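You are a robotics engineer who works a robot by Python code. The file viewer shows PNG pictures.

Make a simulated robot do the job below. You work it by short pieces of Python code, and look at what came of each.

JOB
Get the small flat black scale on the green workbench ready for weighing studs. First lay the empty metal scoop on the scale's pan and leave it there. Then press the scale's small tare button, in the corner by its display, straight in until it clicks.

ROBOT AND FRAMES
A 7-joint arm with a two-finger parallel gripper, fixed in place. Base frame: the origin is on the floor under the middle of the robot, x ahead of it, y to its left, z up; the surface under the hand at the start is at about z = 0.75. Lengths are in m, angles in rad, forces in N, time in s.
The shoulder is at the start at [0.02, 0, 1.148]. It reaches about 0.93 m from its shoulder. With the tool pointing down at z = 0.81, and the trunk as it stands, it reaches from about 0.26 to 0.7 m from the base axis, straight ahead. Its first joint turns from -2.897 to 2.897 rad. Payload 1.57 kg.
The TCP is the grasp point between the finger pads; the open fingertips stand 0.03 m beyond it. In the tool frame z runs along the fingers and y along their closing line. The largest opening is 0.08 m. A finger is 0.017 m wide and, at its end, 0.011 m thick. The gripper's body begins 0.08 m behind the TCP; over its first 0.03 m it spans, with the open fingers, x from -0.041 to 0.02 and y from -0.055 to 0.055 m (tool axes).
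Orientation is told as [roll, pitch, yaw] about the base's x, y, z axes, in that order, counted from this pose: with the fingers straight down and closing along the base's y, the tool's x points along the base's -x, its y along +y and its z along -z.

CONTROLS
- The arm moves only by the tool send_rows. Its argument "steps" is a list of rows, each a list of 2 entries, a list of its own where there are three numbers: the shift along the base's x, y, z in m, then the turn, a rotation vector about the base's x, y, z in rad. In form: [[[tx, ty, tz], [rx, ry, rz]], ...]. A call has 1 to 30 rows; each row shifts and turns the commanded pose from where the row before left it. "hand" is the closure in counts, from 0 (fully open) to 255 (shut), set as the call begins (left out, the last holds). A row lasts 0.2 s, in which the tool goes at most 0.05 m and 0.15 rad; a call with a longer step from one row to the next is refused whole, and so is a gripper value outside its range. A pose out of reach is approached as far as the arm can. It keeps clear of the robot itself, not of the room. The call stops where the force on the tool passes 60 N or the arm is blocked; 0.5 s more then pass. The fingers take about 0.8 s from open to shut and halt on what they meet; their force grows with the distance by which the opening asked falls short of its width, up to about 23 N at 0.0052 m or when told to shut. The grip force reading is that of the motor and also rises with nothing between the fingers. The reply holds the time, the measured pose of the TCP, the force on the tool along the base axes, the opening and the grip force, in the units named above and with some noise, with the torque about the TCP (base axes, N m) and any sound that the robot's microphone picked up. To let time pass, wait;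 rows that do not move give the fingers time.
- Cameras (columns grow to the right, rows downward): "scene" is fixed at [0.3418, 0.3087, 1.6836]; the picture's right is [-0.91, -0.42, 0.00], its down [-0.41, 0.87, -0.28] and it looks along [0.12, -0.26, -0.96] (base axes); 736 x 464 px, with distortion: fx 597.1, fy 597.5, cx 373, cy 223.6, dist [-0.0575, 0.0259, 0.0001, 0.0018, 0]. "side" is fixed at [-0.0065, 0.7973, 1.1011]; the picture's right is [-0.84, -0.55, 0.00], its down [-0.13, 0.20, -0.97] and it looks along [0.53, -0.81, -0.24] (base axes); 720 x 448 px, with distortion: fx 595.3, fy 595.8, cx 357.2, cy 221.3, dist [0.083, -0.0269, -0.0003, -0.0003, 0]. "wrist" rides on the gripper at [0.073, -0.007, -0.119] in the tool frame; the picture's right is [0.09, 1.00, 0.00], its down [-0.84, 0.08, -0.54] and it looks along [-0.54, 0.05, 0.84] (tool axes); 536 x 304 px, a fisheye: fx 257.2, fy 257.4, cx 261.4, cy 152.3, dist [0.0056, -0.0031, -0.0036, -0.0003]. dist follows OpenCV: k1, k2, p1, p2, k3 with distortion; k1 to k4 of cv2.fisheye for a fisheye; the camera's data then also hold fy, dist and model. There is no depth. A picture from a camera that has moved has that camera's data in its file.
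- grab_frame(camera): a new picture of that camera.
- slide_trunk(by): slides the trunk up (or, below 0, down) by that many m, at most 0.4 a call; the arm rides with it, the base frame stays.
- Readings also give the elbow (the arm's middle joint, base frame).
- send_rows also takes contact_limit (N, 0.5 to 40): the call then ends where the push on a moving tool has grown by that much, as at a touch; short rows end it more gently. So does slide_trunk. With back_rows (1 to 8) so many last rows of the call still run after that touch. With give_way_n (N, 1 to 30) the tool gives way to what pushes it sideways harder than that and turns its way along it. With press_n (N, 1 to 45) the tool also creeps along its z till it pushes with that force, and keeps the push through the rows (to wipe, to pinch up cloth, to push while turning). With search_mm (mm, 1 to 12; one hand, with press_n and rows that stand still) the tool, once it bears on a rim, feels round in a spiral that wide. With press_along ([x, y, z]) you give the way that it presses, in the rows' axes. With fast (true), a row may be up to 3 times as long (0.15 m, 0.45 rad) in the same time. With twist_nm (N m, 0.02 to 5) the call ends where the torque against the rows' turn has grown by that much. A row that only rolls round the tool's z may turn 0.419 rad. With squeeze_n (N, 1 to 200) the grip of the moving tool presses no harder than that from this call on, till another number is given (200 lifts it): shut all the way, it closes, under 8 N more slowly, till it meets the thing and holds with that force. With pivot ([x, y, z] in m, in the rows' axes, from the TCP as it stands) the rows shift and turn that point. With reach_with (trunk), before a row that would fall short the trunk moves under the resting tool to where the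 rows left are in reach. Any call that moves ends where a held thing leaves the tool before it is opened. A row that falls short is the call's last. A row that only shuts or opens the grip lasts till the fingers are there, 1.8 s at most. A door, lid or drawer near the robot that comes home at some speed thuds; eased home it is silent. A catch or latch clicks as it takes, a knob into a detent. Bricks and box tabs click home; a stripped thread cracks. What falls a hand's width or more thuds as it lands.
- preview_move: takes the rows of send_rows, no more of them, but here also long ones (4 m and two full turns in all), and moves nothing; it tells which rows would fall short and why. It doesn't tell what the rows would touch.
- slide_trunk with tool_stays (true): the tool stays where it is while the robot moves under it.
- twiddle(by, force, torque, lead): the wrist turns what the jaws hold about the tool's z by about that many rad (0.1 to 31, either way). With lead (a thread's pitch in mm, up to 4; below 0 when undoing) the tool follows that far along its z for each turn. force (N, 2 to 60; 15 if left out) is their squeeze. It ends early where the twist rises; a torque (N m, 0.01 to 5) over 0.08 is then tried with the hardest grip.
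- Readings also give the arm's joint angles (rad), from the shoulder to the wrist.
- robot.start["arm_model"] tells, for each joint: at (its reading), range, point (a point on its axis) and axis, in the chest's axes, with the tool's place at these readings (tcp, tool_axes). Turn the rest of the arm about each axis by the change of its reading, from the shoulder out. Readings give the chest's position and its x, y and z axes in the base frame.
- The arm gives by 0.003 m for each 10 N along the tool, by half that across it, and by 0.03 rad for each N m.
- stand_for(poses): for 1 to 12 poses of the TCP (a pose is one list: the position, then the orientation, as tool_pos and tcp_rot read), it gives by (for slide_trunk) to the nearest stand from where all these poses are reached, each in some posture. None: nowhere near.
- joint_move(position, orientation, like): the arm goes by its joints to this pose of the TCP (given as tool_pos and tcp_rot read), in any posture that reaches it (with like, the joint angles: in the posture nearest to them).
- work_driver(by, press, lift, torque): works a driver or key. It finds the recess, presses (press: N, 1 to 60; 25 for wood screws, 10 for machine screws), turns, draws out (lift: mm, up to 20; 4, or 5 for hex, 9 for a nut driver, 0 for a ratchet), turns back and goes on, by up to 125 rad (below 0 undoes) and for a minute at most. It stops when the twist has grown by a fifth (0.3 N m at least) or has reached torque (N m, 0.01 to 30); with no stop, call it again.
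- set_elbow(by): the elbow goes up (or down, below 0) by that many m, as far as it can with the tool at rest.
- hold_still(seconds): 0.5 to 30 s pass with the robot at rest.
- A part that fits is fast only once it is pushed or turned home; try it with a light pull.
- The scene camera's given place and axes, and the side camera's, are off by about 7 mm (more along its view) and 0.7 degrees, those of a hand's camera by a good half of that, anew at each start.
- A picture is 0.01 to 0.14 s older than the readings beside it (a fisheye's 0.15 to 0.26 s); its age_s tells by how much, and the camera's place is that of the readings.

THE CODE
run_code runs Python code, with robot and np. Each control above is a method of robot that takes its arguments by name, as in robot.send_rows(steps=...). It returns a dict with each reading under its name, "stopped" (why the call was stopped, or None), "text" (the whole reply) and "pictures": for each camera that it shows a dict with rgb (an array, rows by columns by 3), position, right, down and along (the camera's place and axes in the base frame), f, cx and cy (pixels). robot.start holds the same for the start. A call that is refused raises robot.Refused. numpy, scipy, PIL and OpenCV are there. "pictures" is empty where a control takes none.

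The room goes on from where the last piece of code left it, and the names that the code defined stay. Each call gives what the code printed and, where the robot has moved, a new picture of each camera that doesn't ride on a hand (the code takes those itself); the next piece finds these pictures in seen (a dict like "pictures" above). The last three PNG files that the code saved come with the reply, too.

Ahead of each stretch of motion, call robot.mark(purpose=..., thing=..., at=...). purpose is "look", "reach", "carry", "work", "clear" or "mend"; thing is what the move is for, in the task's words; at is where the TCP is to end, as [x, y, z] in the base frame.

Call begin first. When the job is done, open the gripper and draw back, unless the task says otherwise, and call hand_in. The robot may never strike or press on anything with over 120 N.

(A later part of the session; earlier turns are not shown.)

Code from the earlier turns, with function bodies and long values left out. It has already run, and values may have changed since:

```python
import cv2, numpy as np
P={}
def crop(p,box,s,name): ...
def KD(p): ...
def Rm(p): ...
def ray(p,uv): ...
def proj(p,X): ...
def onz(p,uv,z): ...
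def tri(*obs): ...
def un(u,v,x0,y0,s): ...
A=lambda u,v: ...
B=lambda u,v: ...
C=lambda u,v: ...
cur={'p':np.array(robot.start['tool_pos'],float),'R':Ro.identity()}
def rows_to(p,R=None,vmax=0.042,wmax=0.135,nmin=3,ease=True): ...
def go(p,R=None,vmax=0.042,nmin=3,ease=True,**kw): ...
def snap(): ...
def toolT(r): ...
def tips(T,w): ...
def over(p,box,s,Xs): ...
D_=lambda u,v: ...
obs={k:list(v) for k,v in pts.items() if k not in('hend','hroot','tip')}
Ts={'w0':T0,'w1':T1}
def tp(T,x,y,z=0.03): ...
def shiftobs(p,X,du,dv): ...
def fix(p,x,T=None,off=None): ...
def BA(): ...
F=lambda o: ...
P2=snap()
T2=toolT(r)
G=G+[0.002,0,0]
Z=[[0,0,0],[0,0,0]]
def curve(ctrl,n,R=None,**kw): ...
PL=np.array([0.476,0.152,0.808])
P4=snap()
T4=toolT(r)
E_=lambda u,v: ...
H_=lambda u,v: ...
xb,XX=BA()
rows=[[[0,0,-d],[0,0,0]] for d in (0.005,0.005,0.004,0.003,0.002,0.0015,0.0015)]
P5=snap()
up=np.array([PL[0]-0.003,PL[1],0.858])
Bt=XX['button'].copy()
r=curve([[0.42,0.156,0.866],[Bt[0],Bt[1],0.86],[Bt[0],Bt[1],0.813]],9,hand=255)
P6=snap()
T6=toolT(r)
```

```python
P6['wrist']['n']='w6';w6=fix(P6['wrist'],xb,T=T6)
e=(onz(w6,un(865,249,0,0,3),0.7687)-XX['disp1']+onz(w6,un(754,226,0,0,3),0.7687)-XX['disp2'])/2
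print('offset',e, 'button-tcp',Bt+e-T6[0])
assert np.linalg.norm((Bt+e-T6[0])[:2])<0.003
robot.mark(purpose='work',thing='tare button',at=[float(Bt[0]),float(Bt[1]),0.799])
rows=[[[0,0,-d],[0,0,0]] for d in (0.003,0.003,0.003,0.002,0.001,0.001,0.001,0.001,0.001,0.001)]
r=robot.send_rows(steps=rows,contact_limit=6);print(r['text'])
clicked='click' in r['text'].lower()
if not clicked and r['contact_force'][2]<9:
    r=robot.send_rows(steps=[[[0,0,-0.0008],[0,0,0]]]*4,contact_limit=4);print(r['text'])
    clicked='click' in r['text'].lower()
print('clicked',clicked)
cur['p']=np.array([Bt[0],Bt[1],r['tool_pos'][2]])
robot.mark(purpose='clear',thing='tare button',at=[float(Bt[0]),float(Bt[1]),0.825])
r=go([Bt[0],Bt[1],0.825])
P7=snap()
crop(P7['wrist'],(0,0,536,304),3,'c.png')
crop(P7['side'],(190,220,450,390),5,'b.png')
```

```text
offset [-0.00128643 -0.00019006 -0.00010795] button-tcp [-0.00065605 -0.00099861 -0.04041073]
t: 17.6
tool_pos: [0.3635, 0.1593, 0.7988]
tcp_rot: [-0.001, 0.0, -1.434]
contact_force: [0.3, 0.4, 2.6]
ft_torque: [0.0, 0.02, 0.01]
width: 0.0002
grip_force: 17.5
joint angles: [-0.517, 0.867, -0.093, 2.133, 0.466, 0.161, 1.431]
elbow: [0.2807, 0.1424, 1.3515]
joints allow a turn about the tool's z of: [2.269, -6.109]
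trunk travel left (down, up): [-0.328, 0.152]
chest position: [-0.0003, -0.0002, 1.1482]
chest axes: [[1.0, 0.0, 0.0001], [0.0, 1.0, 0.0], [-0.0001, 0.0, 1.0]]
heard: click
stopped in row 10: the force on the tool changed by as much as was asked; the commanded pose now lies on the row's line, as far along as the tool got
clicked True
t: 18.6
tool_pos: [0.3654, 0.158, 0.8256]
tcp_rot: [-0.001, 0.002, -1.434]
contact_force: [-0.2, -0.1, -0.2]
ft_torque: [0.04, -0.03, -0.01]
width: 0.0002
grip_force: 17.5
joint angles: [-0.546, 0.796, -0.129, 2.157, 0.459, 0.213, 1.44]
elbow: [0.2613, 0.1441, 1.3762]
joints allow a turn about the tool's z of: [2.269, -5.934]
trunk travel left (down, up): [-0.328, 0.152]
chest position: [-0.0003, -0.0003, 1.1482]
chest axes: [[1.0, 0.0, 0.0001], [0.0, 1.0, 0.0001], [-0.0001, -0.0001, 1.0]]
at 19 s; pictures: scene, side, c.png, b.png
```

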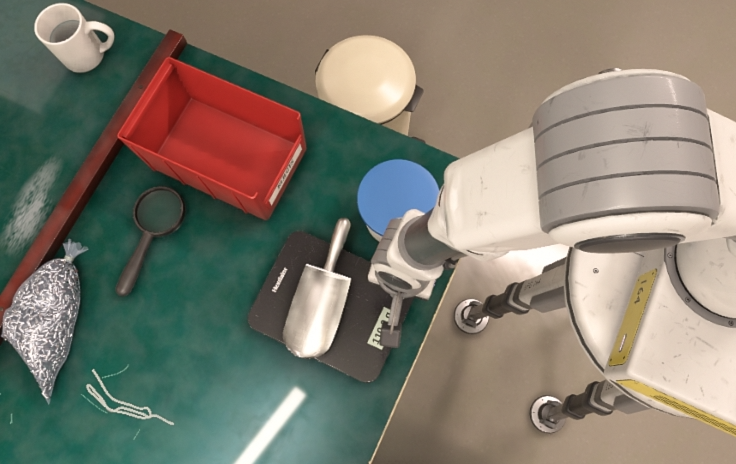

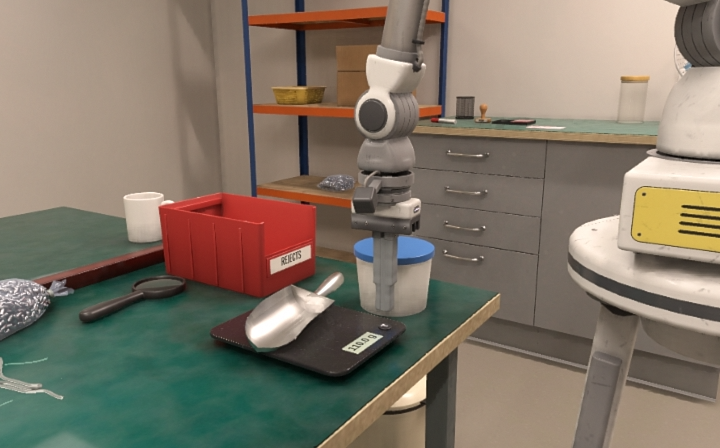

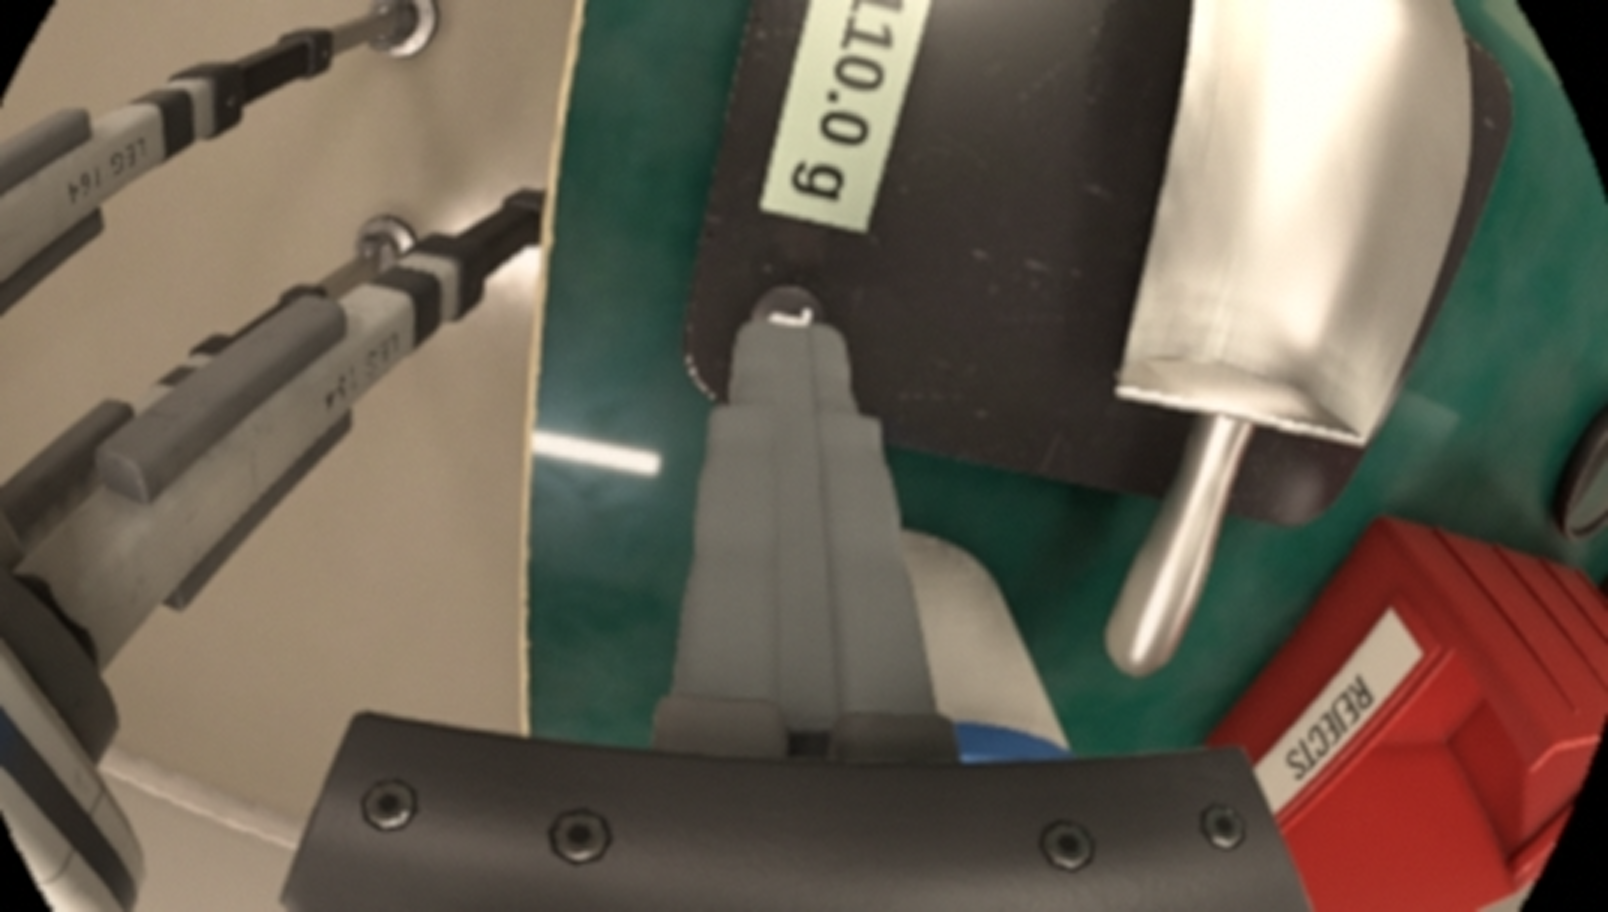

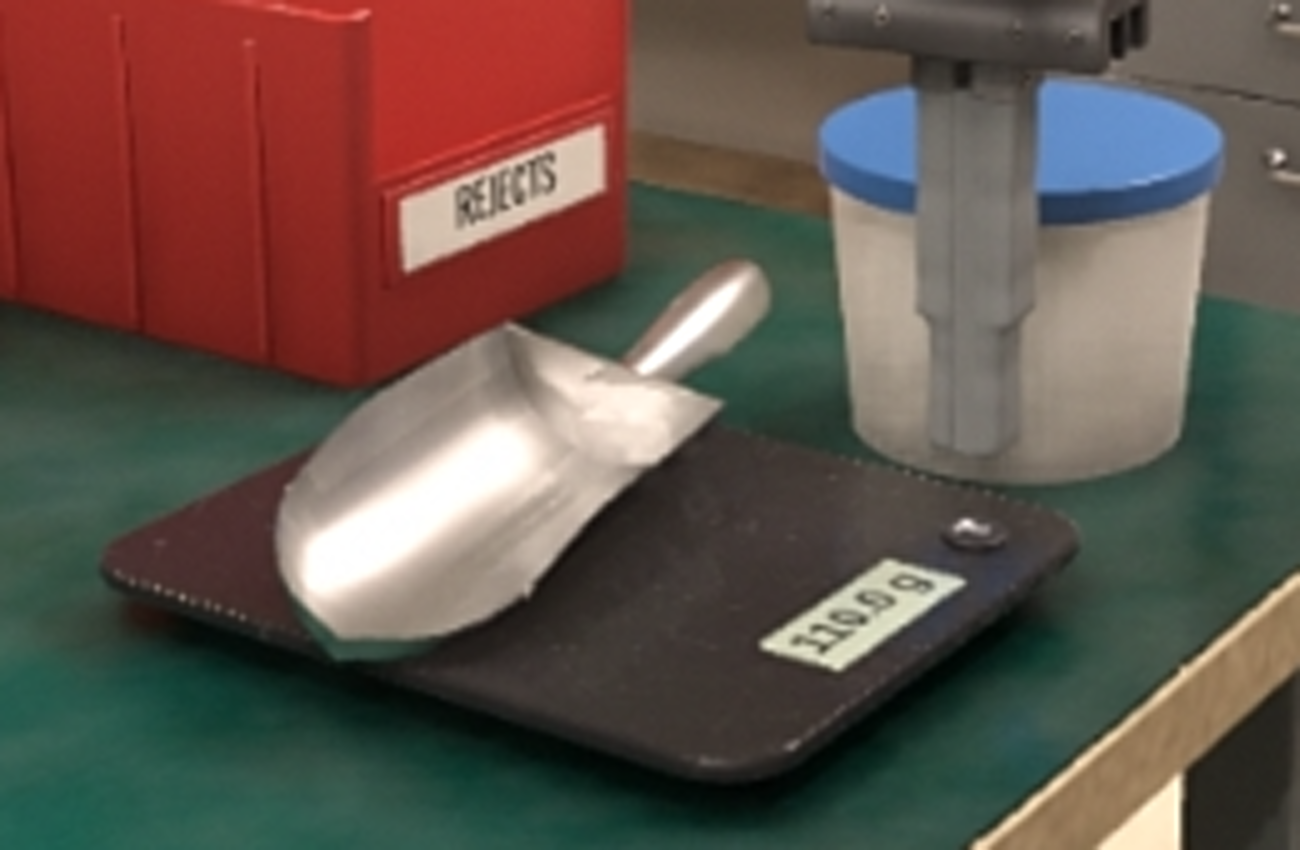

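```python
r=robot.hold_still(seconds=1.5);print(r['text'])
P8=snap()
crop(P8['wrist'],(0,0,536,304),2,'c.png')
```

```text
t: 20.1
tool_pos: [0.3656, 0.1579, 0.8252]
tcp_rot: [-0.001, 0.002, -1.434]
contact_force: [0.2, 0.0, 0.2]
mean force: [-0.05, 0.16, 0.0]
ft_torque: [-0.01, -0.01, -0.03]
width: 0.0002
grip_force: 16.7
joint angles: [-0.546, 0.798, -0.131, 2.157, 0.459, 0.213, 1.44]
elbow: [0.2626, 0.1414, 1.3752]
trunk travel left (down, up): [-0.328, 0.152]
chest position: [-0.0002, -0.0002, 1.1483]
chest axes: [[1.0, 0.0, 0.0], [0.0, 1.0, 0.0], [0.0, 0.0, 1.0]]
at 20 s; pictures: scene, side, c.png
```

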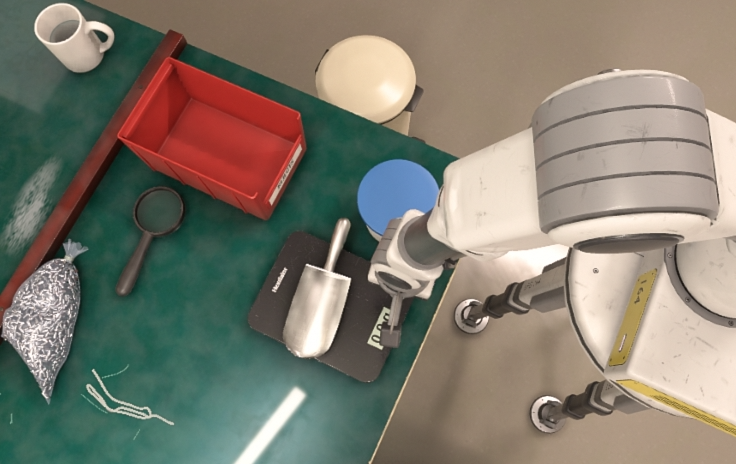

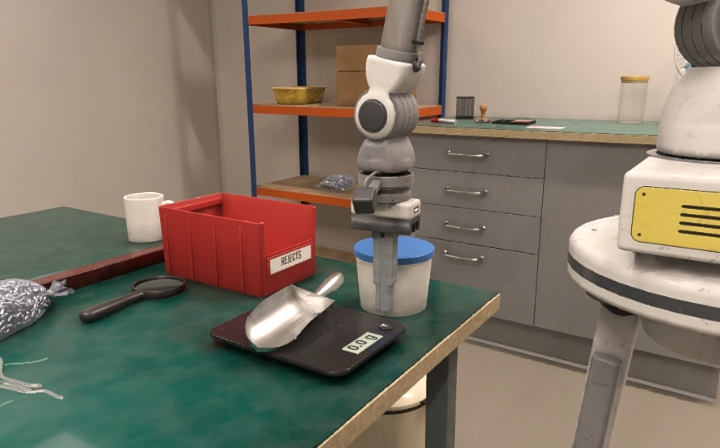

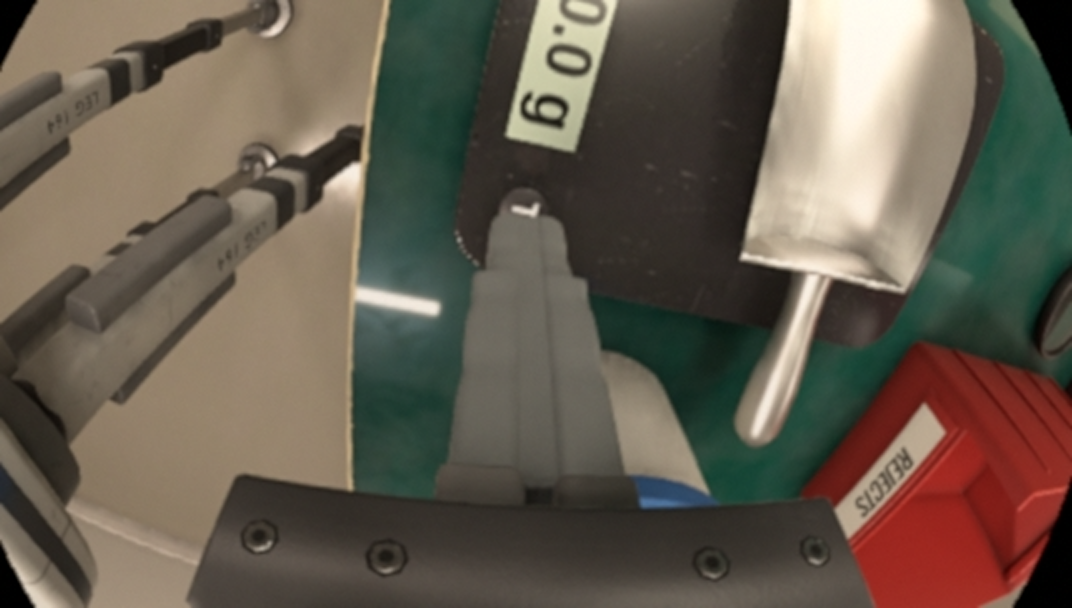

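```python
end=[float(Bt[0]),float(Bt[1]),0.99]
robot.mark(purpose='clear',thing='scale',at=end)
print(robot.preview_move(steps=rows_to(end))['text'])
r=go(end,hand=0)
P9=snap()
crop(P9['wrist'],(0,0,536,304),2,'c.png')
crop(P9['side'],(190,220,450,390),5,'b.png')
```

```text
every row is in reach
t: 21.7
tool_pos: [0.3618, 0.1588, 0.9893]
tcp_rot: [0.004, 0.006, -1.431]
contact_force: [-0.2, 0.4, 0.1]
ft_torque: [0.02, -0.01, 0.02]
width: 0.0802
grip_force: 0.2
joint angles: [-0.794, 0.377, -0.412, 2.189, 0.265, 0.618, 1.621]
elbow: [0.1442, 0.1091, 1.472]
joints allow a turn about the tool's z of: [2.094, -5.934]
trunk travel left (down, up): [-0.328, 0.152]
chest position: [-0.0002, -0.0002, 1.1482]
chest axes: [[1.0, 0.0, -0.0001], [0.0, 1.0, 0.0], [0.0001, 0.0, 1.0]]
at 22 s; pictures: scene, side, c.png, b.png
```

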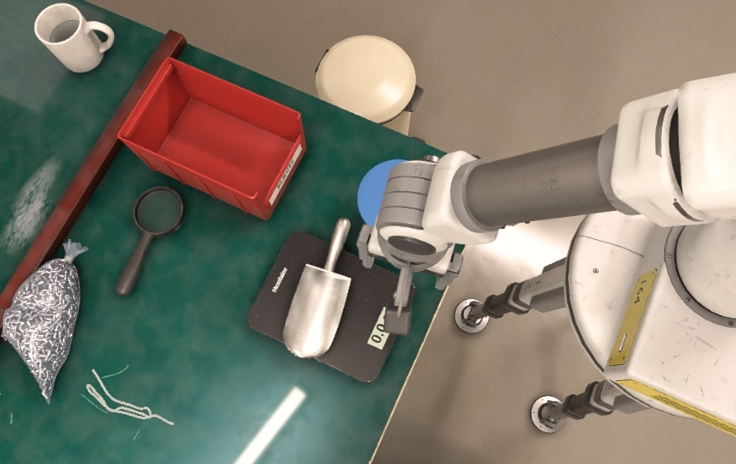

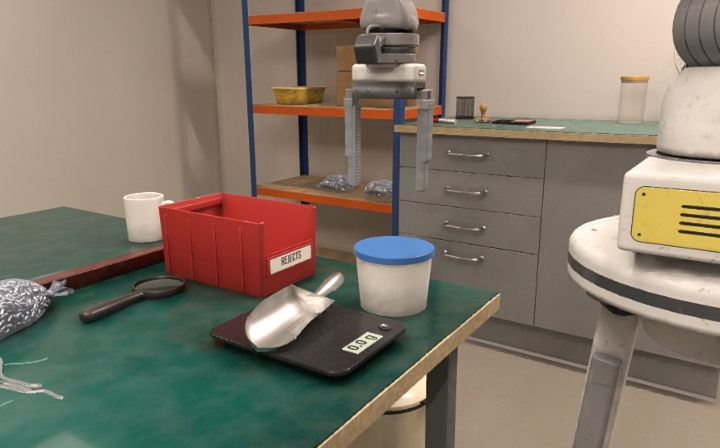

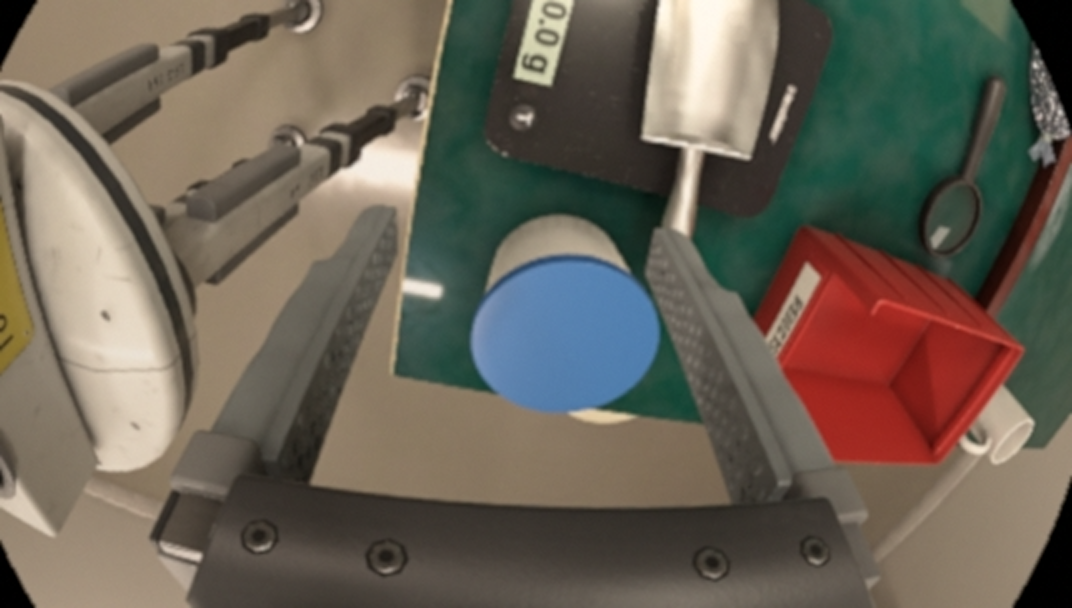

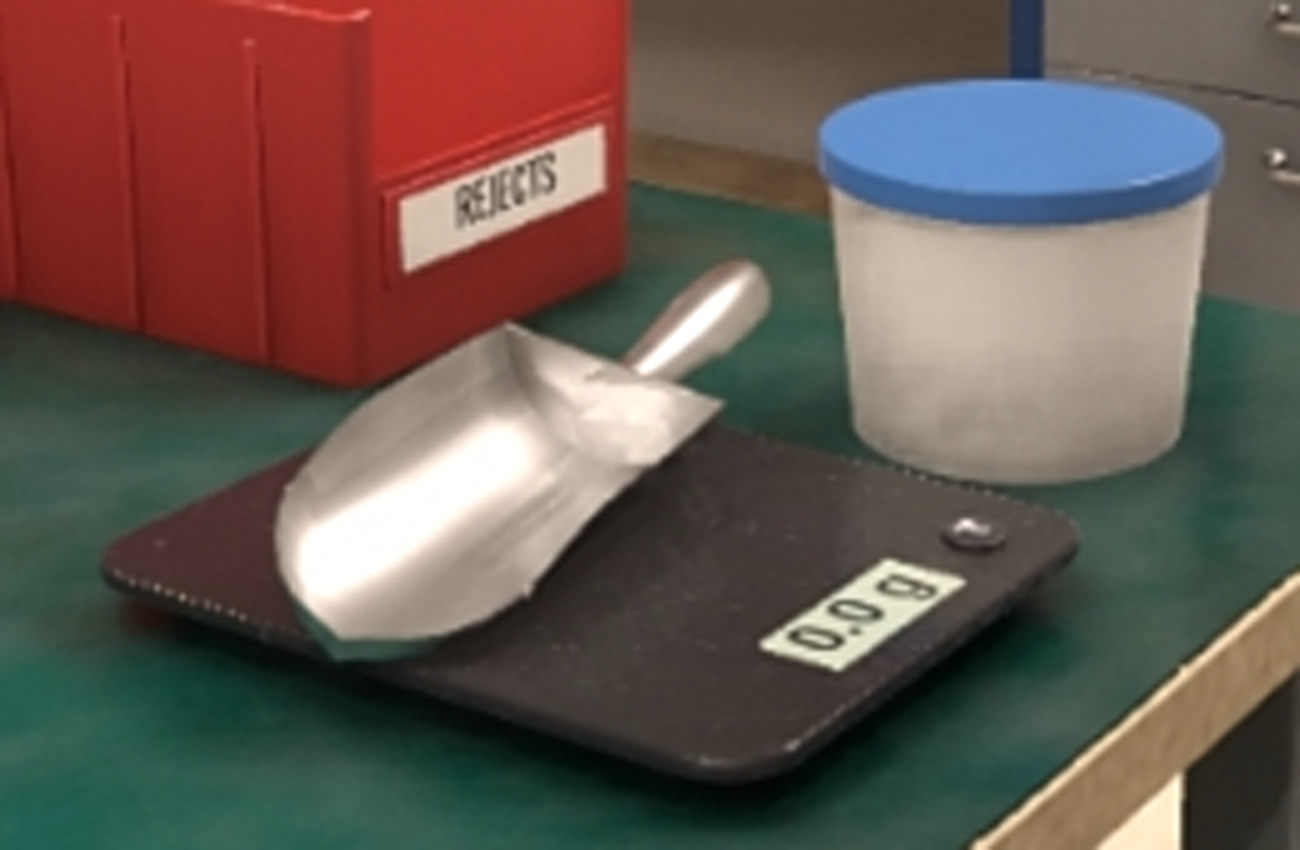

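Request:
hand_in()

```text
Handed in.
```

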